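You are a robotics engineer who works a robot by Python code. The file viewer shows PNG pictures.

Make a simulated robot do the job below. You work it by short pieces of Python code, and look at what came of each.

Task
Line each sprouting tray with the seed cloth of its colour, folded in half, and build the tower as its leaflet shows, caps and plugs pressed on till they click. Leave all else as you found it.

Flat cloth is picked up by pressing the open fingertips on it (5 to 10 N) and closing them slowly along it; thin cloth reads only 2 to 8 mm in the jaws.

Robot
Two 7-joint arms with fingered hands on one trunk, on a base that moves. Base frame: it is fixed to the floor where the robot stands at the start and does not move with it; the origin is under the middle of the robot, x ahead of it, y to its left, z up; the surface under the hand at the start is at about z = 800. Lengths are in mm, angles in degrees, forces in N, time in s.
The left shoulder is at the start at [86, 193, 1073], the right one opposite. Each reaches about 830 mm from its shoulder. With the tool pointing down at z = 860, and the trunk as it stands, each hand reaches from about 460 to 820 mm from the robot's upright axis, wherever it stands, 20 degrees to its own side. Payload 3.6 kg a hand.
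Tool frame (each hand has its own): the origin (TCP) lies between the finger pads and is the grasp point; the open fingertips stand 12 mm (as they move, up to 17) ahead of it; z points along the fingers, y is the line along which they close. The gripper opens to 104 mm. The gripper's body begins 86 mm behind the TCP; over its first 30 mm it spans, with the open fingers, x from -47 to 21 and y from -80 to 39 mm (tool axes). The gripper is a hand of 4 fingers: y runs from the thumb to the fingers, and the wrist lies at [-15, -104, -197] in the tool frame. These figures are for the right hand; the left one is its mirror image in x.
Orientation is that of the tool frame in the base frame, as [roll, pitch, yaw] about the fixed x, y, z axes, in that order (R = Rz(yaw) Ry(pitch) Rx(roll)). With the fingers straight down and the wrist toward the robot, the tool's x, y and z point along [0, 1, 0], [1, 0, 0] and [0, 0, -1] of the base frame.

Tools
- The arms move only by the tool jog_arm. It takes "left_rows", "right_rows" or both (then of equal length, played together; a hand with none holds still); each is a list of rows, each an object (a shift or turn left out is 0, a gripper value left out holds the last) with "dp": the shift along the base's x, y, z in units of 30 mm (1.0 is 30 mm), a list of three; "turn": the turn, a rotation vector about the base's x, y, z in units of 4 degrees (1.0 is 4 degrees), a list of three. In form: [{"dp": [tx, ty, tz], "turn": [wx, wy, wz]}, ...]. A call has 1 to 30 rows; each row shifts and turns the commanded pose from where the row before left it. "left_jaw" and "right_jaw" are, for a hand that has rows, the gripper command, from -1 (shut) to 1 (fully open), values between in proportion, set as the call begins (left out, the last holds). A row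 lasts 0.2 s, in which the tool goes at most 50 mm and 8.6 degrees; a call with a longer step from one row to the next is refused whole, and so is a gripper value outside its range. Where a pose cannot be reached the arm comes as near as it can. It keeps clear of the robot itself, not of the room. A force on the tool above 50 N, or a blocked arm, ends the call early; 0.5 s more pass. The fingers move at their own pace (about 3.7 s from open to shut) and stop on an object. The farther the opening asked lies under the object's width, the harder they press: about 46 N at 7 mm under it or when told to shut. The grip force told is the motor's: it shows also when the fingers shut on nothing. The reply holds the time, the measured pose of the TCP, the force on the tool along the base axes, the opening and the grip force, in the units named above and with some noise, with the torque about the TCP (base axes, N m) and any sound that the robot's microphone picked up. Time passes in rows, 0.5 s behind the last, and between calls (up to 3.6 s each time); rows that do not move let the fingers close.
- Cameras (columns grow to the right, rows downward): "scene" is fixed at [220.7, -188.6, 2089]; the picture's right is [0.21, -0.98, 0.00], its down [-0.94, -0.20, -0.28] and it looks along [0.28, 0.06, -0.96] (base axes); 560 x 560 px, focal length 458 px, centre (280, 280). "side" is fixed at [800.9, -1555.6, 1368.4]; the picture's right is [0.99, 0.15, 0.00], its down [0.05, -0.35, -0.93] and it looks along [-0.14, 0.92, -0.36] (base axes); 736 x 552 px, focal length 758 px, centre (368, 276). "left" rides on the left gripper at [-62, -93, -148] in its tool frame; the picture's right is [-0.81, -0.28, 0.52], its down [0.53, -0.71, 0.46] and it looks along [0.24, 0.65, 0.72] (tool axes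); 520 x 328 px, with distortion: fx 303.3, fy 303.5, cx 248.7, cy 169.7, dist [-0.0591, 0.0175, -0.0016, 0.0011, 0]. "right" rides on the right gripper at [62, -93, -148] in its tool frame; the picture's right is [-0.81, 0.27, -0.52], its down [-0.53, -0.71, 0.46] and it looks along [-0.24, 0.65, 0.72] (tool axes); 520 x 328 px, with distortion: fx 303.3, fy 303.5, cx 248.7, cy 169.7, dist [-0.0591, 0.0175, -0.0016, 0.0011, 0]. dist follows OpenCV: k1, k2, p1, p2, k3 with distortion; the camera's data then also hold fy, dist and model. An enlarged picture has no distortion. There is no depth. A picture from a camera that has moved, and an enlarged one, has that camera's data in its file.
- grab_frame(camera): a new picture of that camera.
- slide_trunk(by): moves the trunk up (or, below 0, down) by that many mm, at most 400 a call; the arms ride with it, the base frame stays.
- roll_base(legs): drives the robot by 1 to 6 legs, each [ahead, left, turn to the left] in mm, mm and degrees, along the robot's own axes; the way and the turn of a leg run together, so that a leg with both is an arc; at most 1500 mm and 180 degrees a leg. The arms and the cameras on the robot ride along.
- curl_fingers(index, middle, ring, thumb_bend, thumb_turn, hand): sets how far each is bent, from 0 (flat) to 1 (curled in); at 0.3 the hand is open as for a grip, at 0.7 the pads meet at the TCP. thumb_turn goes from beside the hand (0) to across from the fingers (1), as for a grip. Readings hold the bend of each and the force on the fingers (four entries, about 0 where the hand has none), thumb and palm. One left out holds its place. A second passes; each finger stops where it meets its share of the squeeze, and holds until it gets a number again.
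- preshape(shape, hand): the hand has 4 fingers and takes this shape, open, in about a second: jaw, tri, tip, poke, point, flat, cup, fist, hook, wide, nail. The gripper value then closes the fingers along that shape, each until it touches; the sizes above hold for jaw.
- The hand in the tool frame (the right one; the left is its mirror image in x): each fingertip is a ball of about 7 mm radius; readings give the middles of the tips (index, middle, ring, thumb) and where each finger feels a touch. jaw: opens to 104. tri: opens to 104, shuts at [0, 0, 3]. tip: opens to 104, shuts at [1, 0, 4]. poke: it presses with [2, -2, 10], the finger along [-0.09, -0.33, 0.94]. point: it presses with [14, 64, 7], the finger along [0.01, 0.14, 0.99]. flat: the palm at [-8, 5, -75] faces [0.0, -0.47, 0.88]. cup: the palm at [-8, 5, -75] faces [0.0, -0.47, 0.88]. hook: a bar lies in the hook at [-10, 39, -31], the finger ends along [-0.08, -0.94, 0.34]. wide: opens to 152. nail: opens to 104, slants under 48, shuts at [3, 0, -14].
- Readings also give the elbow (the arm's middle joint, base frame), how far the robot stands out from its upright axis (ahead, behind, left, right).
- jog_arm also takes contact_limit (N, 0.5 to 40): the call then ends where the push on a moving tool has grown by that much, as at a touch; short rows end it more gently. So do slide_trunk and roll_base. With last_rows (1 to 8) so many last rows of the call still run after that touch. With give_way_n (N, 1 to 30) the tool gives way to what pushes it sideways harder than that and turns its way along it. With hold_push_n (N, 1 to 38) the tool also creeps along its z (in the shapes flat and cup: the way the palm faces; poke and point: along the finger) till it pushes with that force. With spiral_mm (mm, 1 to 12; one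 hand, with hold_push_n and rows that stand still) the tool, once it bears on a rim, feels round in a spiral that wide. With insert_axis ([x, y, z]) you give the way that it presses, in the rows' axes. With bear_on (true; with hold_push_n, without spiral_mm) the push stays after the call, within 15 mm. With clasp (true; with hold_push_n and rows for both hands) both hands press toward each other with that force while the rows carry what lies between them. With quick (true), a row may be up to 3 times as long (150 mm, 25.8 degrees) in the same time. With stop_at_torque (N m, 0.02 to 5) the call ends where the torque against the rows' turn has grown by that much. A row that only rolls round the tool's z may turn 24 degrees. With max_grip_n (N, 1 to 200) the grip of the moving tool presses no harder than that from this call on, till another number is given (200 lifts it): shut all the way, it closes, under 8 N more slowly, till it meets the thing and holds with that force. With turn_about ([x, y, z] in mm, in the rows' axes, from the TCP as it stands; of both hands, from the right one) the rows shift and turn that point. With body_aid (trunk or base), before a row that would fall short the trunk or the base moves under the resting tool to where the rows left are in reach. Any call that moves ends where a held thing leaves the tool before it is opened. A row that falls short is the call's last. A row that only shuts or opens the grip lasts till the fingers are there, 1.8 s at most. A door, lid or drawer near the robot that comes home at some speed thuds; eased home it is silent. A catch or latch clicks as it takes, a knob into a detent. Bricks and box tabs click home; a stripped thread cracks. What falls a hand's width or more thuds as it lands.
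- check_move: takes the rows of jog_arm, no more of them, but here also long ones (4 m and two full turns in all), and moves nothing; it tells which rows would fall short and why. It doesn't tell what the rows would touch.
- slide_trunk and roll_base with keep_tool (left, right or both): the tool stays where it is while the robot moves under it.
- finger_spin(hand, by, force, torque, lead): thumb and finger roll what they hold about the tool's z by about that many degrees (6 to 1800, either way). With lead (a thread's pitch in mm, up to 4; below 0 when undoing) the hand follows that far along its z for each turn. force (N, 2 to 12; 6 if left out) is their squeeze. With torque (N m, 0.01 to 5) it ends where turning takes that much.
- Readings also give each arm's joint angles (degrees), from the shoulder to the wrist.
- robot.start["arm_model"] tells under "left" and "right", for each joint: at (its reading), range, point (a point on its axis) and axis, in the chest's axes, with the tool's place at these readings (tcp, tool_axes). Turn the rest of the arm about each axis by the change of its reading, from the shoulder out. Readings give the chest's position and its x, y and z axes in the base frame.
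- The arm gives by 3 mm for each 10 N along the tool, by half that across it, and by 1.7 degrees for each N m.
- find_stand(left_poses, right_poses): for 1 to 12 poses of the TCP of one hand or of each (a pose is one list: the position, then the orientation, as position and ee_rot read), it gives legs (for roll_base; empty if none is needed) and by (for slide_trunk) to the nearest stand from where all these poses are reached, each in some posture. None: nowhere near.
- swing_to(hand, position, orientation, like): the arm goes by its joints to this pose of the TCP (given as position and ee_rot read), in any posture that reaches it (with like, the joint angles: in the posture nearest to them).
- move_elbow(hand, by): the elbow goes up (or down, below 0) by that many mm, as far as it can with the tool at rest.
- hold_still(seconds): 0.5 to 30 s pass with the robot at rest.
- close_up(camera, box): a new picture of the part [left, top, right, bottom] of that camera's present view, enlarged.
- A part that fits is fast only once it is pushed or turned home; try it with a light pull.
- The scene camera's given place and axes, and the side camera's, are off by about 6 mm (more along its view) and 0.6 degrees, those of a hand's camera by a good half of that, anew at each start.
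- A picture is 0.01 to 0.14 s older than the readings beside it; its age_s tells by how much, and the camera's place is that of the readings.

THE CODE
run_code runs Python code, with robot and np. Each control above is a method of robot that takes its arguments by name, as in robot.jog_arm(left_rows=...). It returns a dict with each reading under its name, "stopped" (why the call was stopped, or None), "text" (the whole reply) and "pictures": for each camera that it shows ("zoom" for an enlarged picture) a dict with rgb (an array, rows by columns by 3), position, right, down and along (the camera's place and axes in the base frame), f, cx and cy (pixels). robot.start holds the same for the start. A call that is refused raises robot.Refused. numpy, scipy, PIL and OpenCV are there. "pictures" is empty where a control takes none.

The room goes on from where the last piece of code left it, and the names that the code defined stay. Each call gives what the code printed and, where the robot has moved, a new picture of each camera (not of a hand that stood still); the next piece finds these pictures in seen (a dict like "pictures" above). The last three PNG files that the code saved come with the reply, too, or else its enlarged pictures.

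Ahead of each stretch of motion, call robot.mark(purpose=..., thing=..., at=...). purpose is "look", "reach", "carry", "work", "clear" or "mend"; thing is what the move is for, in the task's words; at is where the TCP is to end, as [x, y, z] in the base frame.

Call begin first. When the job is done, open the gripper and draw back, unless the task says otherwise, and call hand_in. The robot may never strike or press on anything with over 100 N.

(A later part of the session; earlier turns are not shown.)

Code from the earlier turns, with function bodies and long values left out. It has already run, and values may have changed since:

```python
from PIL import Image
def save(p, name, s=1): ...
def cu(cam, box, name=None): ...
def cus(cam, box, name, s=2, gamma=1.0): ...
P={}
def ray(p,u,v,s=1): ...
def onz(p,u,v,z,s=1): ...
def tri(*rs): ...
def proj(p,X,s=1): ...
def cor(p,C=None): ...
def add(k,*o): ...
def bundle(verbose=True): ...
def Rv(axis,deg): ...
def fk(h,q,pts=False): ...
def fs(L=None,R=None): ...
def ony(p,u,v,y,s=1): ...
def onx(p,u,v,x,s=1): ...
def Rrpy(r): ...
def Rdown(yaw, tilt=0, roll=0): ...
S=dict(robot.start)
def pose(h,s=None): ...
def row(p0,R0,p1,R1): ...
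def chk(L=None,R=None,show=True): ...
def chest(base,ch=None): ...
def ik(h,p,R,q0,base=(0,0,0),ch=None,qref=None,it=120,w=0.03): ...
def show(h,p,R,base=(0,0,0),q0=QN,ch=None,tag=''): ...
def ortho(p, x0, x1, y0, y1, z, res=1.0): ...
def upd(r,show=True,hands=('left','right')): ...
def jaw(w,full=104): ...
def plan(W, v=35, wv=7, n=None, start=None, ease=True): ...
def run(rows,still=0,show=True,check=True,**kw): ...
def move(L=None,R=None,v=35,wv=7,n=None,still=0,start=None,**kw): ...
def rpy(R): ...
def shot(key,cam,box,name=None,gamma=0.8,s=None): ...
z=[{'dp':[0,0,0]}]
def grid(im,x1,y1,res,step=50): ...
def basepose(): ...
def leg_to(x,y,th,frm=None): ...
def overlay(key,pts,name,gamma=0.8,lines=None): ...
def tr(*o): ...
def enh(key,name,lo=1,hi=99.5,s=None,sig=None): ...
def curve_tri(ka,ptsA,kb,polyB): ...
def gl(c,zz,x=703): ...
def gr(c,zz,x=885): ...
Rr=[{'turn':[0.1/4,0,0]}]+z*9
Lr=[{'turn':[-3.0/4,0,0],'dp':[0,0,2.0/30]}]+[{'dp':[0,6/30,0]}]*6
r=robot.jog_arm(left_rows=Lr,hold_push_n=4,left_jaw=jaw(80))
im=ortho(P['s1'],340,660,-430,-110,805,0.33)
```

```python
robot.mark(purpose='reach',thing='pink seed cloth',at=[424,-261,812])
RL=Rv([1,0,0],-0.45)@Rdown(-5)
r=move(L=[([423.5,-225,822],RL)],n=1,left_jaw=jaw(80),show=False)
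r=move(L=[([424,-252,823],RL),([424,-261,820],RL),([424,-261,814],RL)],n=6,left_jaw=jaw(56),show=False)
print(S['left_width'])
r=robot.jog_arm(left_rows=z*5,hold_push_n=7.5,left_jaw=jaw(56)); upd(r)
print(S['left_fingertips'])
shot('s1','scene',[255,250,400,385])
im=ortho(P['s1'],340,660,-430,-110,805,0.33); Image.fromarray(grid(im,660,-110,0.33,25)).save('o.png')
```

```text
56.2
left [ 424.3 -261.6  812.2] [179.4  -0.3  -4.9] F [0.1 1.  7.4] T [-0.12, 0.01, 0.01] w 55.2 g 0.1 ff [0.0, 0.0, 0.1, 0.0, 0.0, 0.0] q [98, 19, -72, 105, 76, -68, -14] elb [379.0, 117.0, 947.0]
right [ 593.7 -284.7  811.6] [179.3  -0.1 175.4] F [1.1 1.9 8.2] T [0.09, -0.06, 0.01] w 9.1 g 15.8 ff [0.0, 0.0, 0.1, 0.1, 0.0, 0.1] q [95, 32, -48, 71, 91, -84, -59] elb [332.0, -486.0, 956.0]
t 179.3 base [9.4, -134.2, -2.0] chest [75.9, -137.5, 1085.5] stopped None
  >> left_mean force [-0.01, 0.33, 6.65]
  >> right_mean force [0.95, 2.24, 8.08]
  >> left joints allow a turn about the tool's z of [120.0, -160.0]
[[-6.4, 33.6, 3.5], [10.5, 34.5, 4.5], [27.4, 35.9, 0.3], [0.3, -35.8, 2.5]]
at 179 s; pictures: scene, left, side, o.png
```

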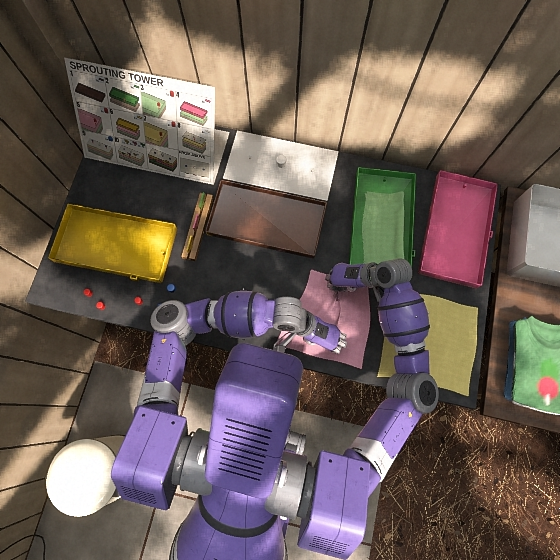

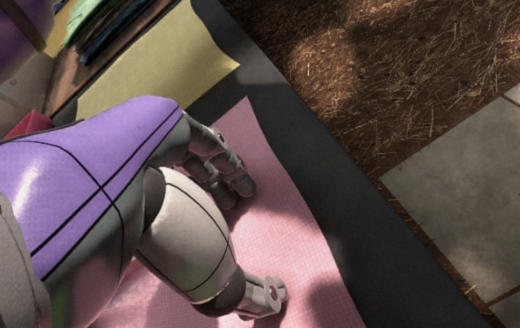

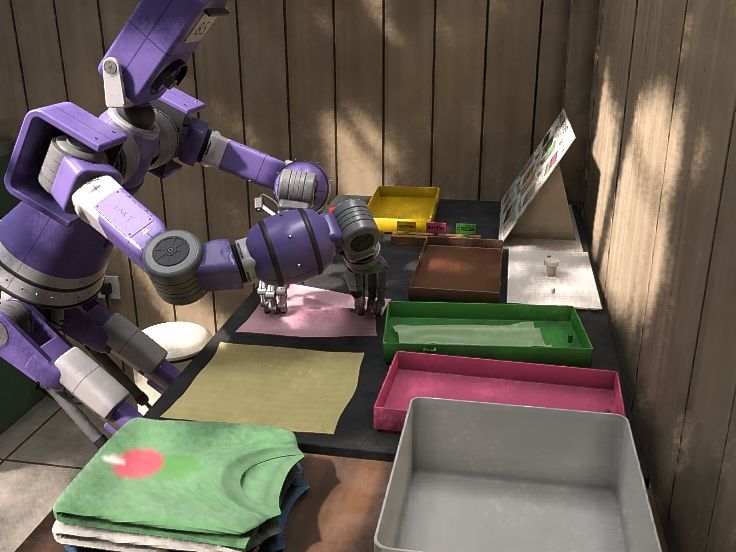

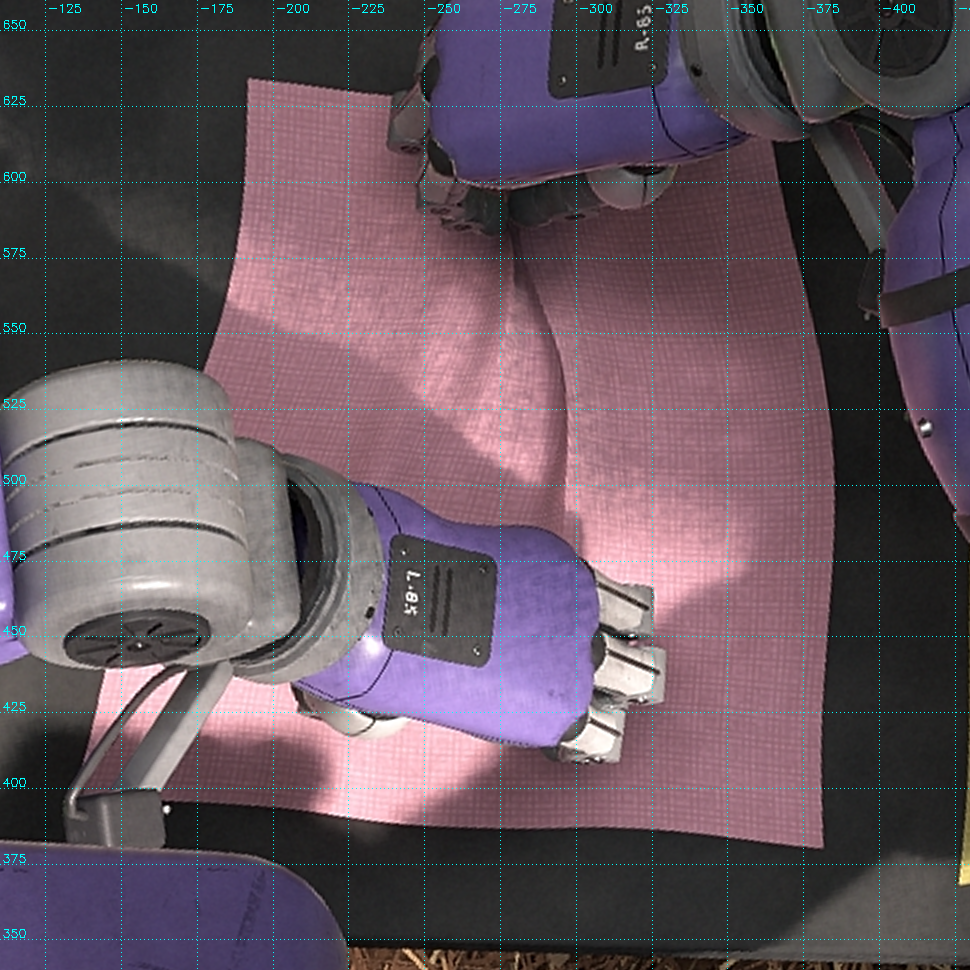

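```python
robot.mark(purpose='work',thing='pink seed cloth',at=[426,-261,812])
r=robot.jog_arm(left_rows=[{'turn':[-0.45/4,0,0]}],hold_push_n=7.5,left_jaw=jaw(56)); upd(r,True,['left'])
r=robot.jog_arm(left_rows=[{'dp':[0.3/30,0,0]}]*10,hold_push_n=7.5,left_jaw=jaw(1),max_grip_n=16); upd(r)
print(S['left_fingertips'])
shot('pb','side',[215,255,405,365],'sd.png')
shot('s1','scene',[255,250,400,385])
im=ortho(P['s1'],340,660,-430,-110,805,0.33); Image.fromarray(grid(im,660,-110,0.33,25)).save('o.png')
```

```text
left [ 424.3 -261.8  812.7] [179.3   0.   -4.9] F [0.5 0.8 8.9] T [0.2, -0.02, 0.0] w 56.3 g 0.0 ff [0.0, 0.0, 0.0, 0.0, 0.1, 0.0] q [98, 19, -72, 105, 77, -68, -14] elb [379.0, 117.0, 947.0]
t 180.0 base [9.4, -134.2, -2.0] chest [75.8, -137.6, 1085.5] stopped None
  >> left joints allow a turn about the tool's z of [120.0, -160.0]
left [ 426.5 -262.1  812.3] [179.    0.2  -5. ] F [-1.1  0.7  7.2] T [-0.01, 0.06, -0.02] w 2.6 g 15.9 ff [0.0, 0.1, 0.1, 0.0, 0.0, 0.1] q [98, 18, -71, 104, 77, -68, -15] elb [379.0, 117.0, 947.0]
right [ 593.7 -284.7  811.7] [179.3  -0.1 175.4] F [1.4 2.  7.8] T [0.07, -0.08, 0.0] w 9.1 g 15.8 ff [0.1, 0.0, 0.1, 0.0, 0.0, 0.0] q [95, 32, -48, 71, 91, -84, -59] elb [332.0, -486.0, 956.0]
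t 183.7 base [9.4, -134.1, -2.0] chest [75.8, -137.6, 1085.5] stopped None
  >> left joints allow a turn about the tool's z of [120.0, -160.0]
[[-2.6, 3.1, 4.2], [10.7, 6.2, 1.8], [27.4, 0.3, 1.1], [2.6, -9.8, 2.5]]
at 184 s; pictures: scene, left, side, sd.png, o.png
```

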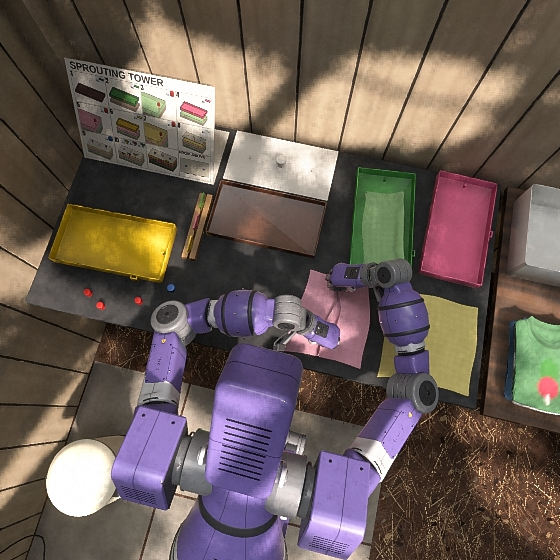

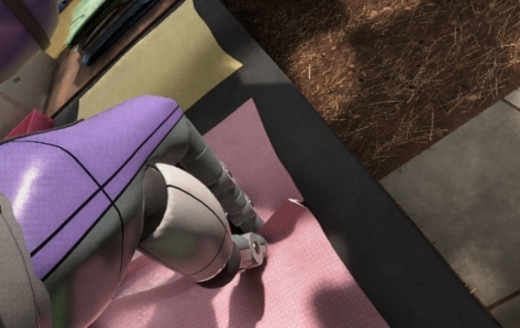

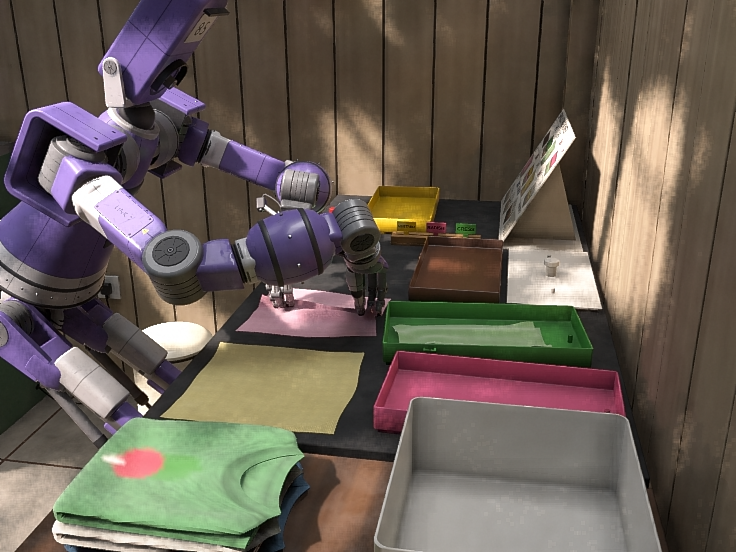

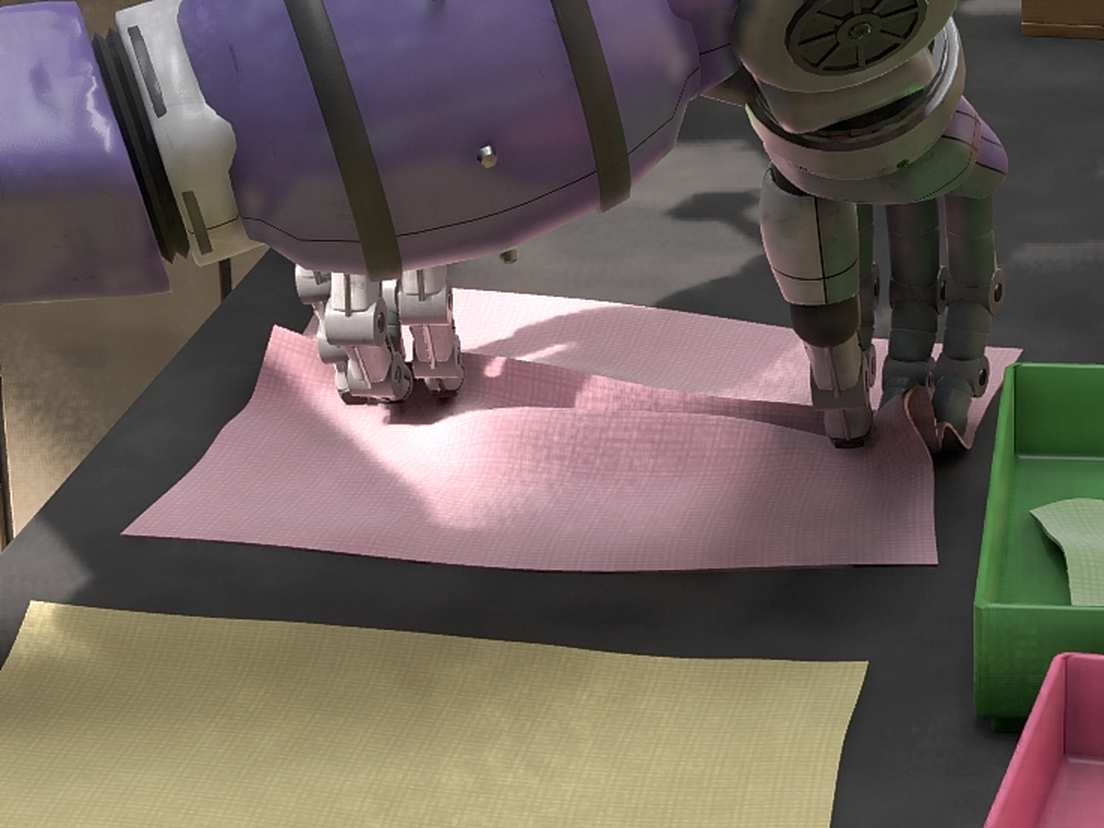

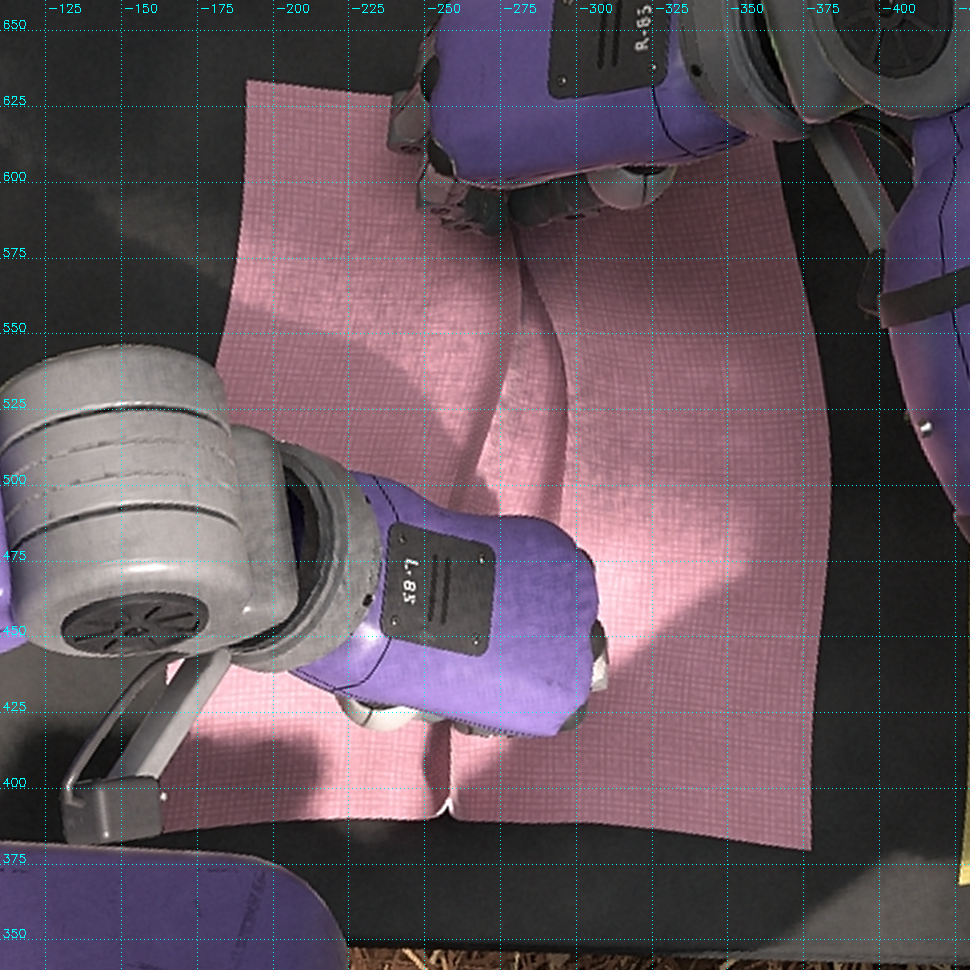

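```python
robot.mark(purpose='mend',thing='pink seed cloth',at=[426,-271,812])
RL=Rv([1,0,0],-0.55)@Rdown(-5)
r=move(L=[([426.5,-262.5,818],RL)],n=1,left_jaw=jaw(1),show=False)
r=move(L=[([426.5,-271,818],RL)],n=3,still=1,left_jaw=jaw(32),show=False)
print(S['left_width'],S['left_position'])
r=robot.jog_arm(left_rows=[{'dp':[0,0,-3/30]}]+z*4,hold_push_n=7.5,left_jaw=jaw(32)); upd(r)
print(S['left_fingertips'])
shot('pb','side',[215,255,405,365],'sd.png')
shot('s1','scene',[255,250,400,385])
im=ortho(P['s1'],340,660,-430,-110,805,0.33); Image.fromarray(grid(im,660,-110,0.33,25)).save('o.png')
```

```text
33.4 [426.8, -271.7, 818.5]
left [ 426.5 -272.5  812.2] [179.3  -0.3  -5. ] F [ 0.  -2.2  3.4] T [-0.09, 0.05, 0.01] w 32.6 g 14.9 ff [0.0, 0.0, 0.1, 0.0, 0.0, 0.0] q [98, 17, -72, 103, 76, -68, -14] elb [381.0, 107.0, 947.0]
right [ 593.7 -284.8  811.6] [179.3  -0.1 175.4] F [0.5 2.7 8.6] T [0.1, -0.1, 0.0] w 9.1 g 15.9 ff [0.0, 0.1, 0.0, 0.1, 0.0, 0.1] q [95, 32, -48, 71, 91, -84, -59] elb [332.0, -486.0, 956.0]
t 187.0 base [9.4, -134.2, -2.0] chest [76.0, -137.7, 1085.4] stopped None
  >> left_mean force [-0.59, 0.16, 6.66]
  >> right_mean force [1.03, 2.35, 8.01]
  >> left joints allow a turn about the tool's z of [110.0, -150.0]
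[[-6.4, 22.2, 2.6], [10.6, 22.3, 2.7], [28.1, 19.9, 0.4], [-0.1, -18.8, 1.0]]
at 188 s; pictures: scene, left, side, sd.png, o.png
```

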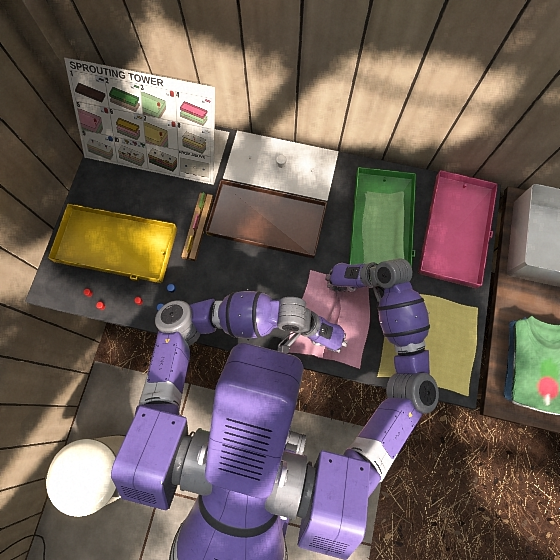

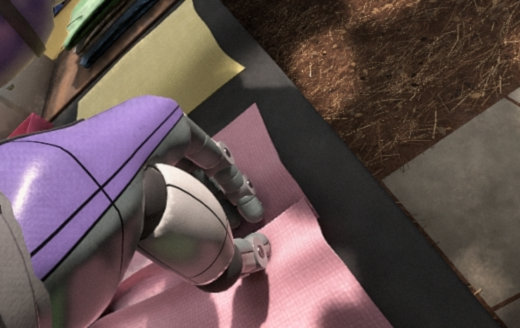

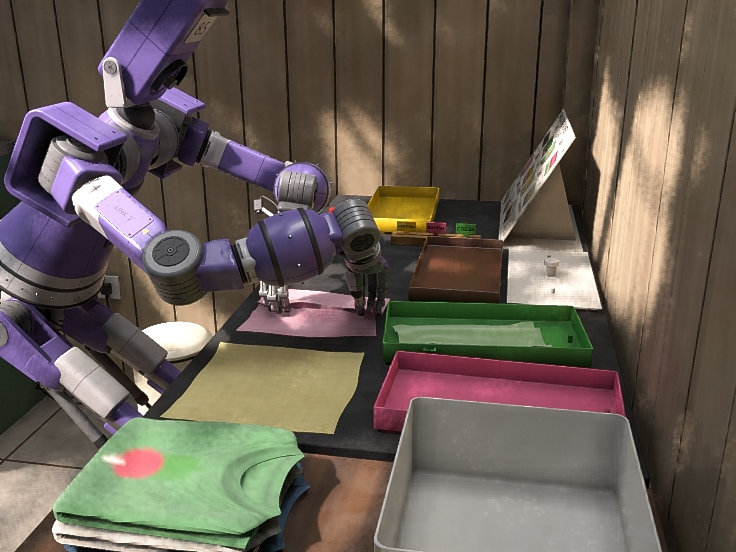

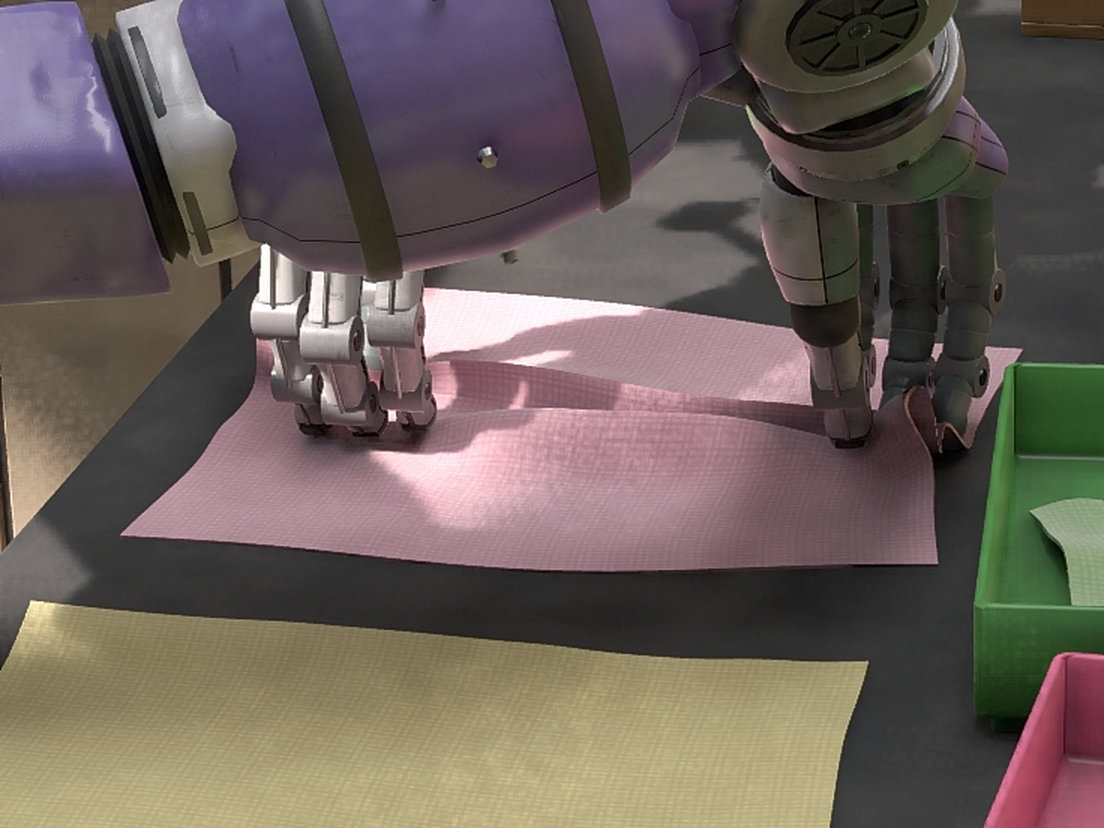

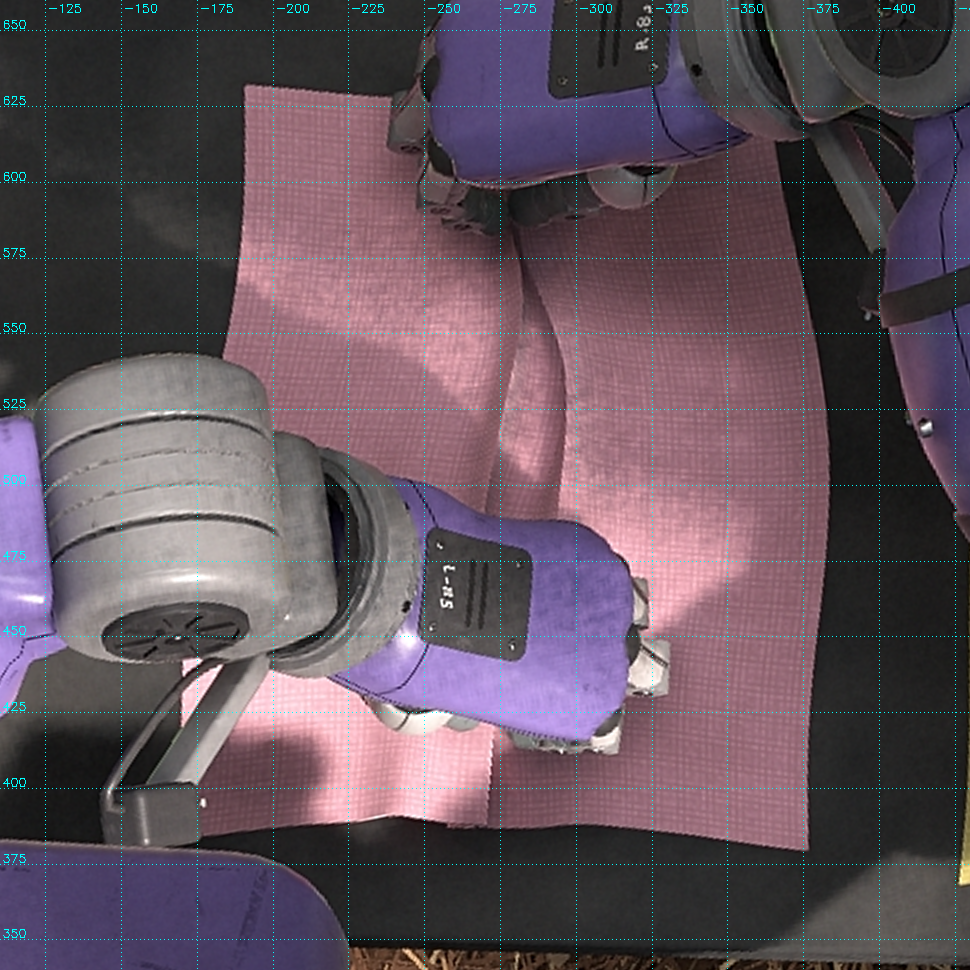

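```python
robot.mark(purpose='work',thing='pink seed cloth',at=[427,-272,812])
r=robot.jog_arm(left_rows=z*7,hold_push_n=7.5,left_jaw=jaw(1),max_grip_n=16); upd(r)
print(S['left_fingertips'])
shot('pb','side',[215,255,405,365],'sd.png')
shot('s1','scene',[255,250,400,385])
im=ortho(P['s1'],340,660,-430,-110,805,0.33); Image.fromarray(grid(im,660,-110,0.33,25)).save('o.png')
shot('l1','left',[150,100,400,328],'l.png',gamma=0.7)
```

```text
left [ 427.3 -272.5  811.5] [179.3  -0.3  -5. ] F [ 1.5 -2.6  6.3] T [-0.03, 0.07, 0.0] w 6.2 g 15.9 ff [0.1, 0.0, 0.1, 0.0, 0.1, 0.0] q [98, 17, -72, 103, 76, -68, -15] elb [381.0, 107.0, 946.0]
right [ 593.7 -284.8  811.7] [179.2  -0.1 175.4] F [0.6 2.7 8.1] T [0.09, -0.09, 0.0] w 9.1 g 16.1 ff [0.0, 0.1, 0.0, 0.0, 0.0, 0.1] q [95, 32, -48, 71, 91, -84, -59] elb [332.0, -486.0, 956.0]
t 189.9 base [9.4, -134.2, -2.0] chest [76.1, -137.9, 1085.5] stopped None
  >> left_mean force [0.49, -1.44, 7.72]
  >> right_mean force [0.89, 2.41, 8.06]
  >> left joints allow a turn about the tool's z of [110.0, -150.0]
[[-5.9, 6.7, 3.0], [11.3, 6.1, 1.8], [26.8, 5.3, 0.9], [-0.3, -0.4, -1.0]]
at 190 s; pictures: scene, left, side, sd.png, o.png, l.png
```

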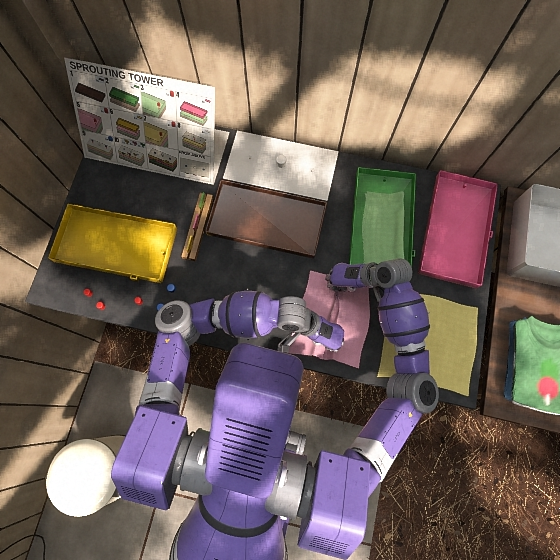

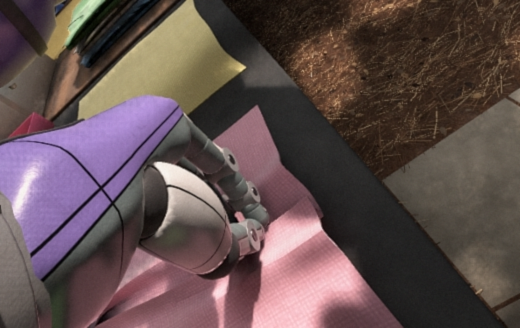

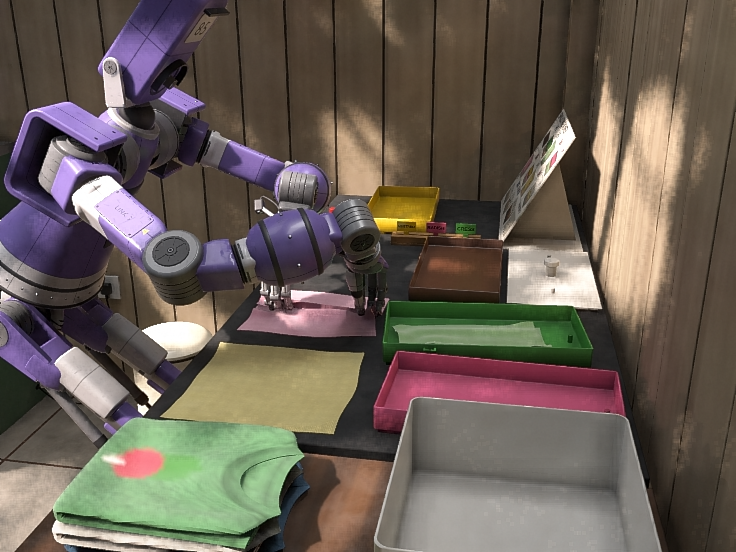

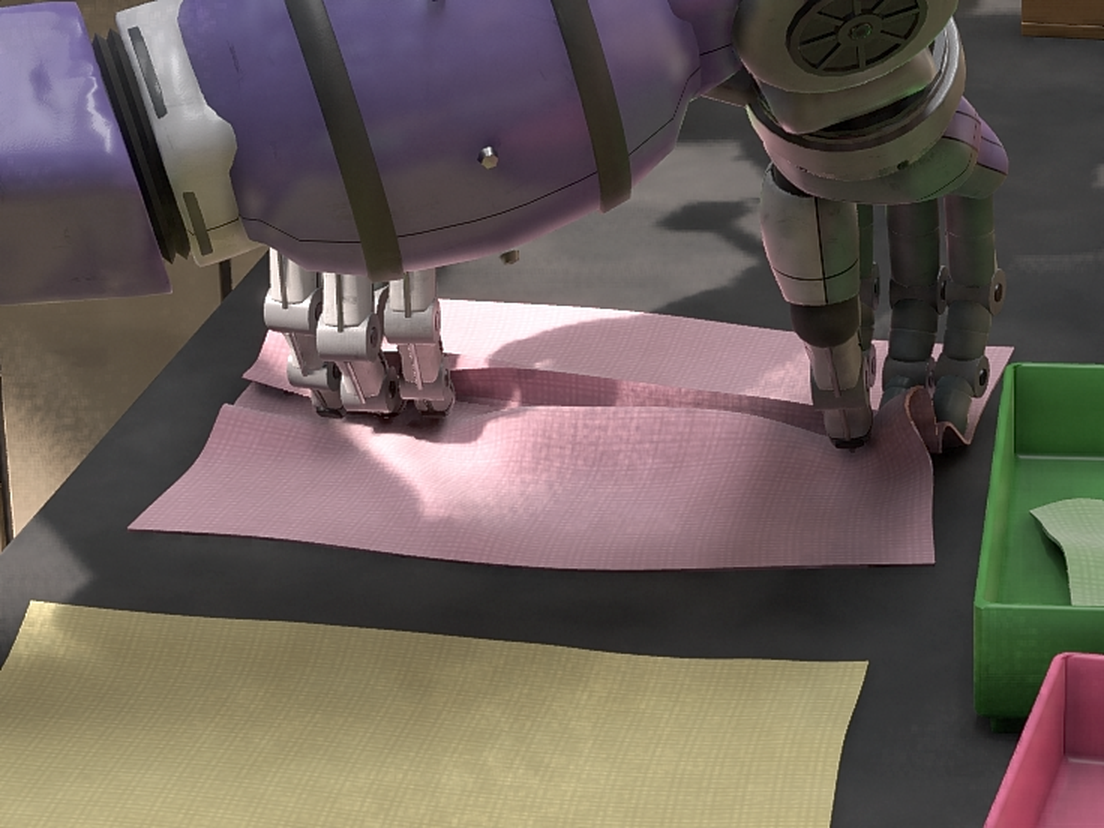

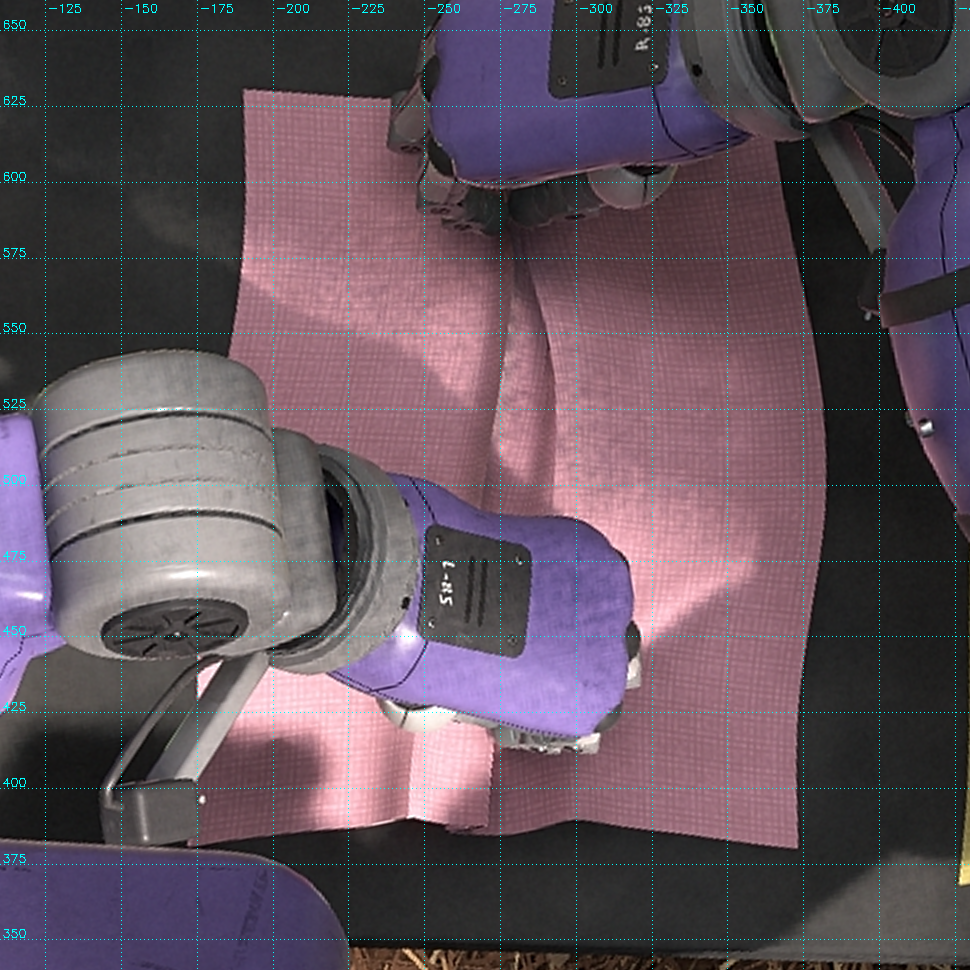

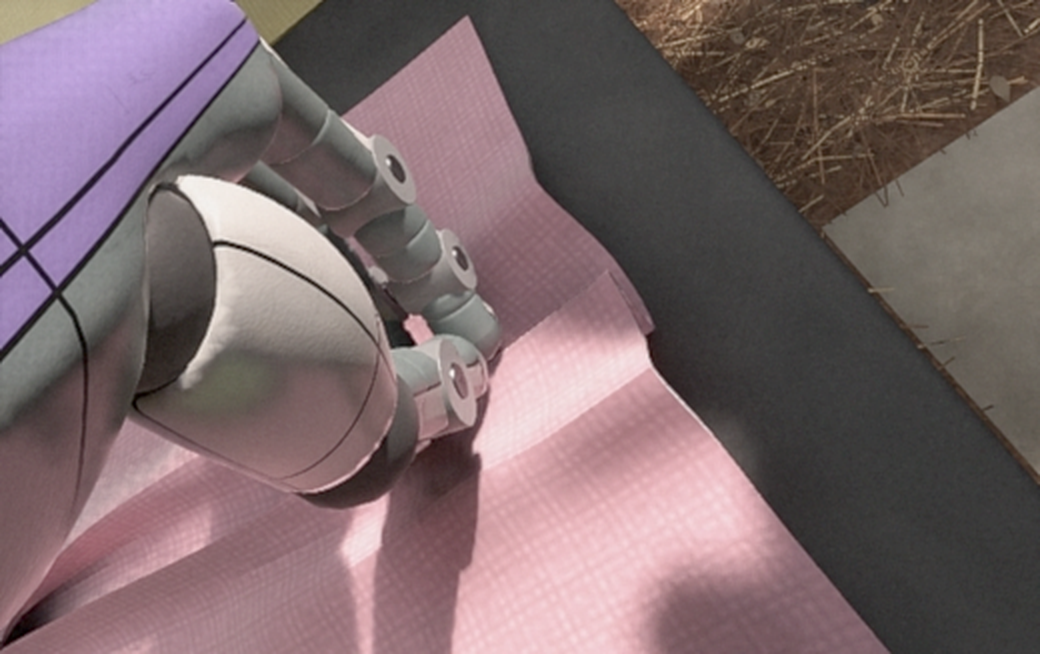

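```python
robot.mark(purpose='carry',thing='pink seed cloth',at=[429,-274,852])
r=move(L=[([429,-274,852],Rdown(-4))],R=[([593,-284,852],Rdown(176))],n=6,left_jaw=jaw(1),right_jaw=jaw(1))
print(S['left_fingertips'],S['right_fingertips'])
shot('pb','side',[215,235,405,365],'sd.png')
shot('l1','left',[150,100,400,328],'l.png',gamma=0.7)
```

```text
left [ 427.6 -272.8  839.5] [-179.7    0.    -4.2] F [ 0.3 -0.1  0.2] T [0.03, 0.04, -0.03] w 0.0 g 15.9 ff [0.0, 0.1, 0.0, 0.0, 0.0, 0.0] q [101, 16, -70, 104, 78, -71, -11] elb [388.0, 102.0, 962.0]
right [ 592.8 -286.   838.5] [-179.8   -0.2  175.4] F [-0.2 -0.3  0. ] T [0.03, -0.02, -0.01] w 6.1 g 16.1 ff [0.1, 0.0, 0.1, 0.1, 0.0, 0.1] q [97, 32, -48, 72, 91, -87, -56] elb [336.0, -487.9, 968.0]
t 191.2 base [9.4, -134.2, -2.0] chest [76.5, -138.1, 1085.4] stopped stopped in row 5 (left hand): the held thing left the tool; the commanded pose is now the measured one
  >> left joints allow a turn about the tool's z of [110.0, -150.0]
  >> right joints allow a turn about the tool's z of [110.0, -60.0]
  >> stopped in row 5 (left hand) the held thing left the tool; the commanded pose is now the measured one
[[-7.3, 2.9, 3.4], [11.2, 1.1, 4.2], [27.7, 0.8, 1.2], [0.5, -2.9, 3.9]] [[6.1, 10.6, 4.4], [-10.6, 8.1, 2.6], [-28.2, 6.3, -0.2], [1.9, -2.0, 0.5]]
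at 192 s; pictures: scene, right, left, side, sd.png, l.png
```

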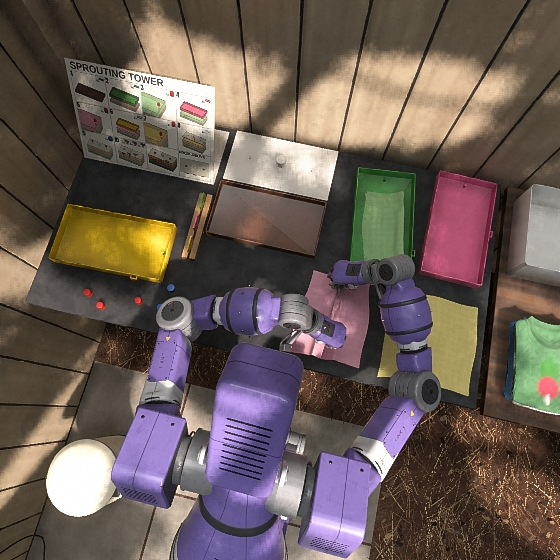

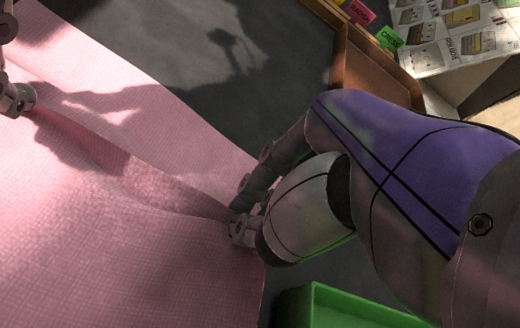

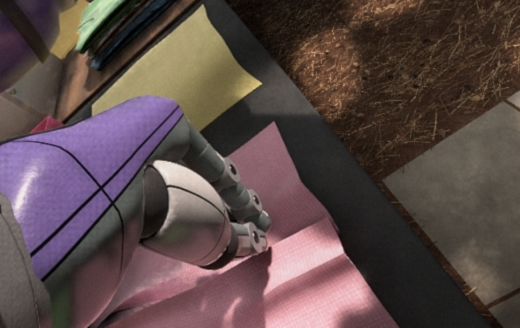

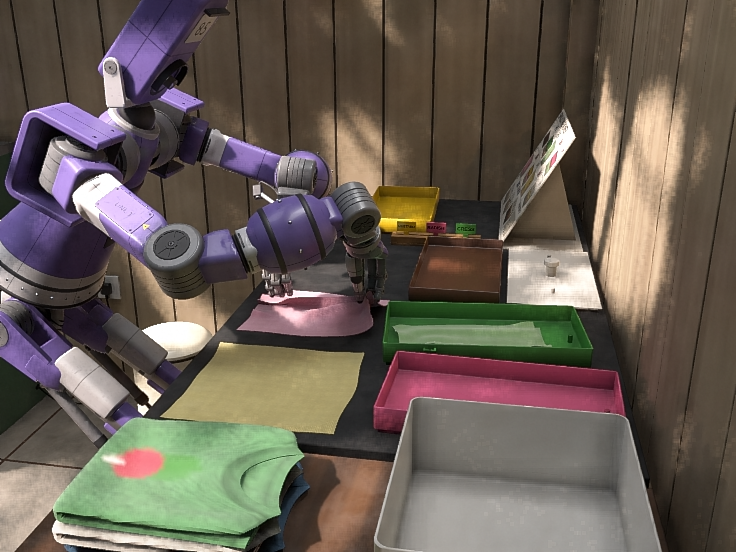

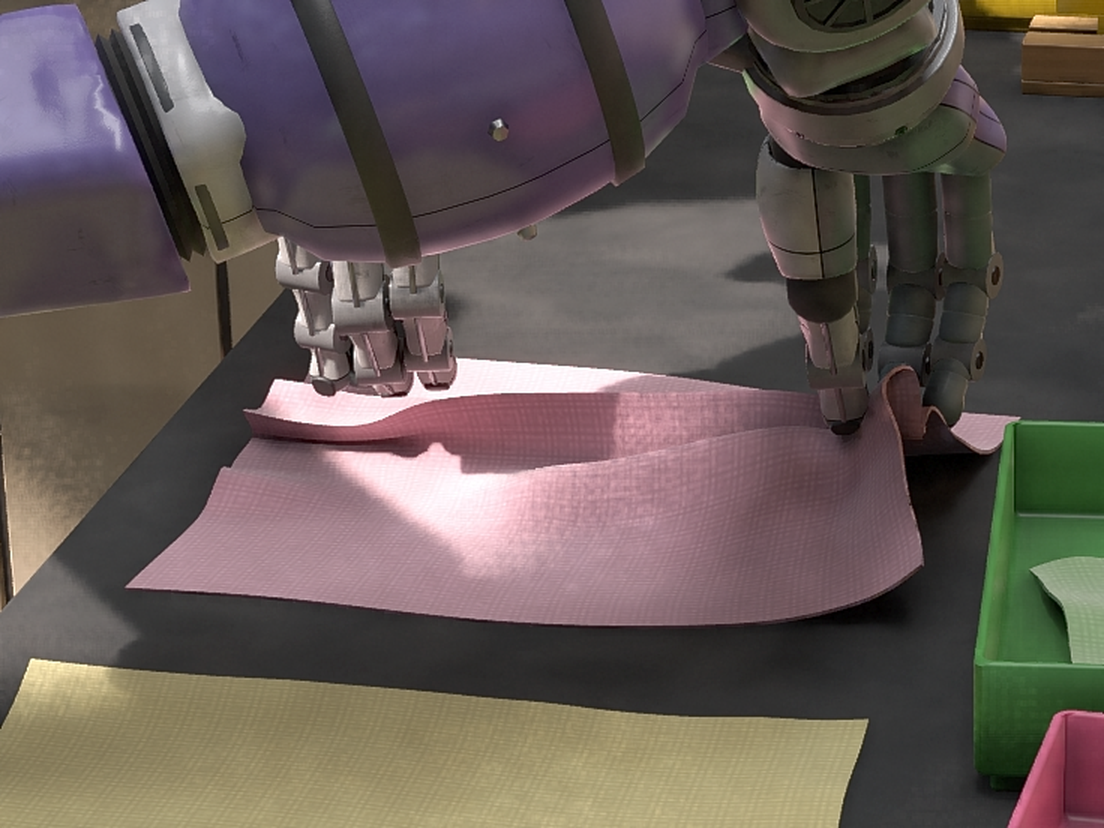

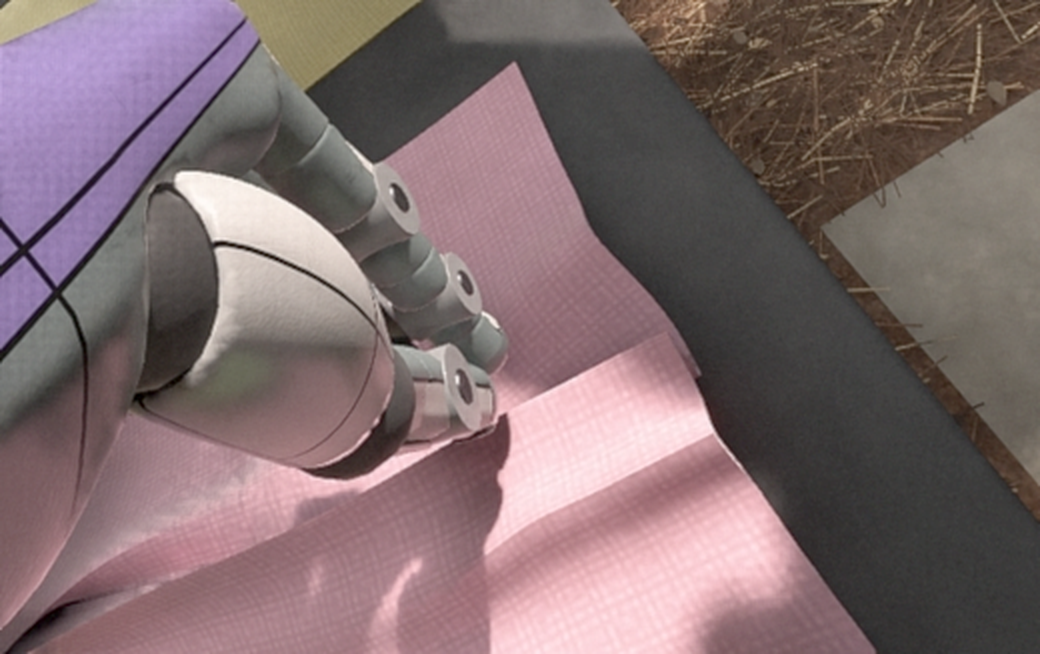

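```python
robot.mark(purpose='mend',thing='pink seed cloth',at=[582,-286,885])
r=move(L=[([433,-275,856],Rdown(-4))],R=[([583,-286,885],Rdown(176))],n=6,still=1,left_jaw=jaw(50),right_jaw=jaw(1))
print(S['left_fingertips'],S['right_fingertips'])
shot('pb','side',[215,235,405,365],'sd.png')
shot('l1','left',[100,100,400,328],'l.png',gamma=0.7)
shot('r1','right',[0,40,330,300],'r.png',gamma=0.7)
```

```text
left [ 433.5 -274.4  856.1] [-179.7    0.    -4.1] F [0.4 0.1 0. ] T [-0.01, 0.06, -0.04] w 47.8 g 0.0 ff [0.0, 0.0, 0.0, 0.0, 0.0, 0.0] q [102, 15, -69, 102, 79, -73, -12] elb [392.0, 98.0, 971.0]
right [ 583.5 -286.1  884.8] [-179.8   -0.2  175.9] F [-0.3 -0.4  0. ] T [0.04, -0.03, -0.03] w 4.6 g 15.8 ff [0.0, 0.0, 0.1, 0.0, 0.0, 0.0] q [101, 33, -46, 76, 92, -91, -52] elb [339.0, -493.0, 984.0]
t 193.4 base [9.4, -134.2, -2.0] chest [76.7, -138.1, 1085.4] stopped None
  >> left joints allow a turn about the tool's z of [110.0, -150.0]
  >> right joints allow a turn about the tool's z of [70.0, -60.0]
[[-5.9, 32.0, 3.6], [10.9, 32.6, 4.2], [27.7, 33.2, 0.6], [-0.5, -33.0, 2.9]] [[6.7, 10.9, 3.9], [-10.9, 6.6, 3.1], [-28.4, 5.0, 0.4], [3.5, -2.2, -0.4]]
at 193 s; pictures: scene, right, left, side, sd.png, l.png, r.png
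```

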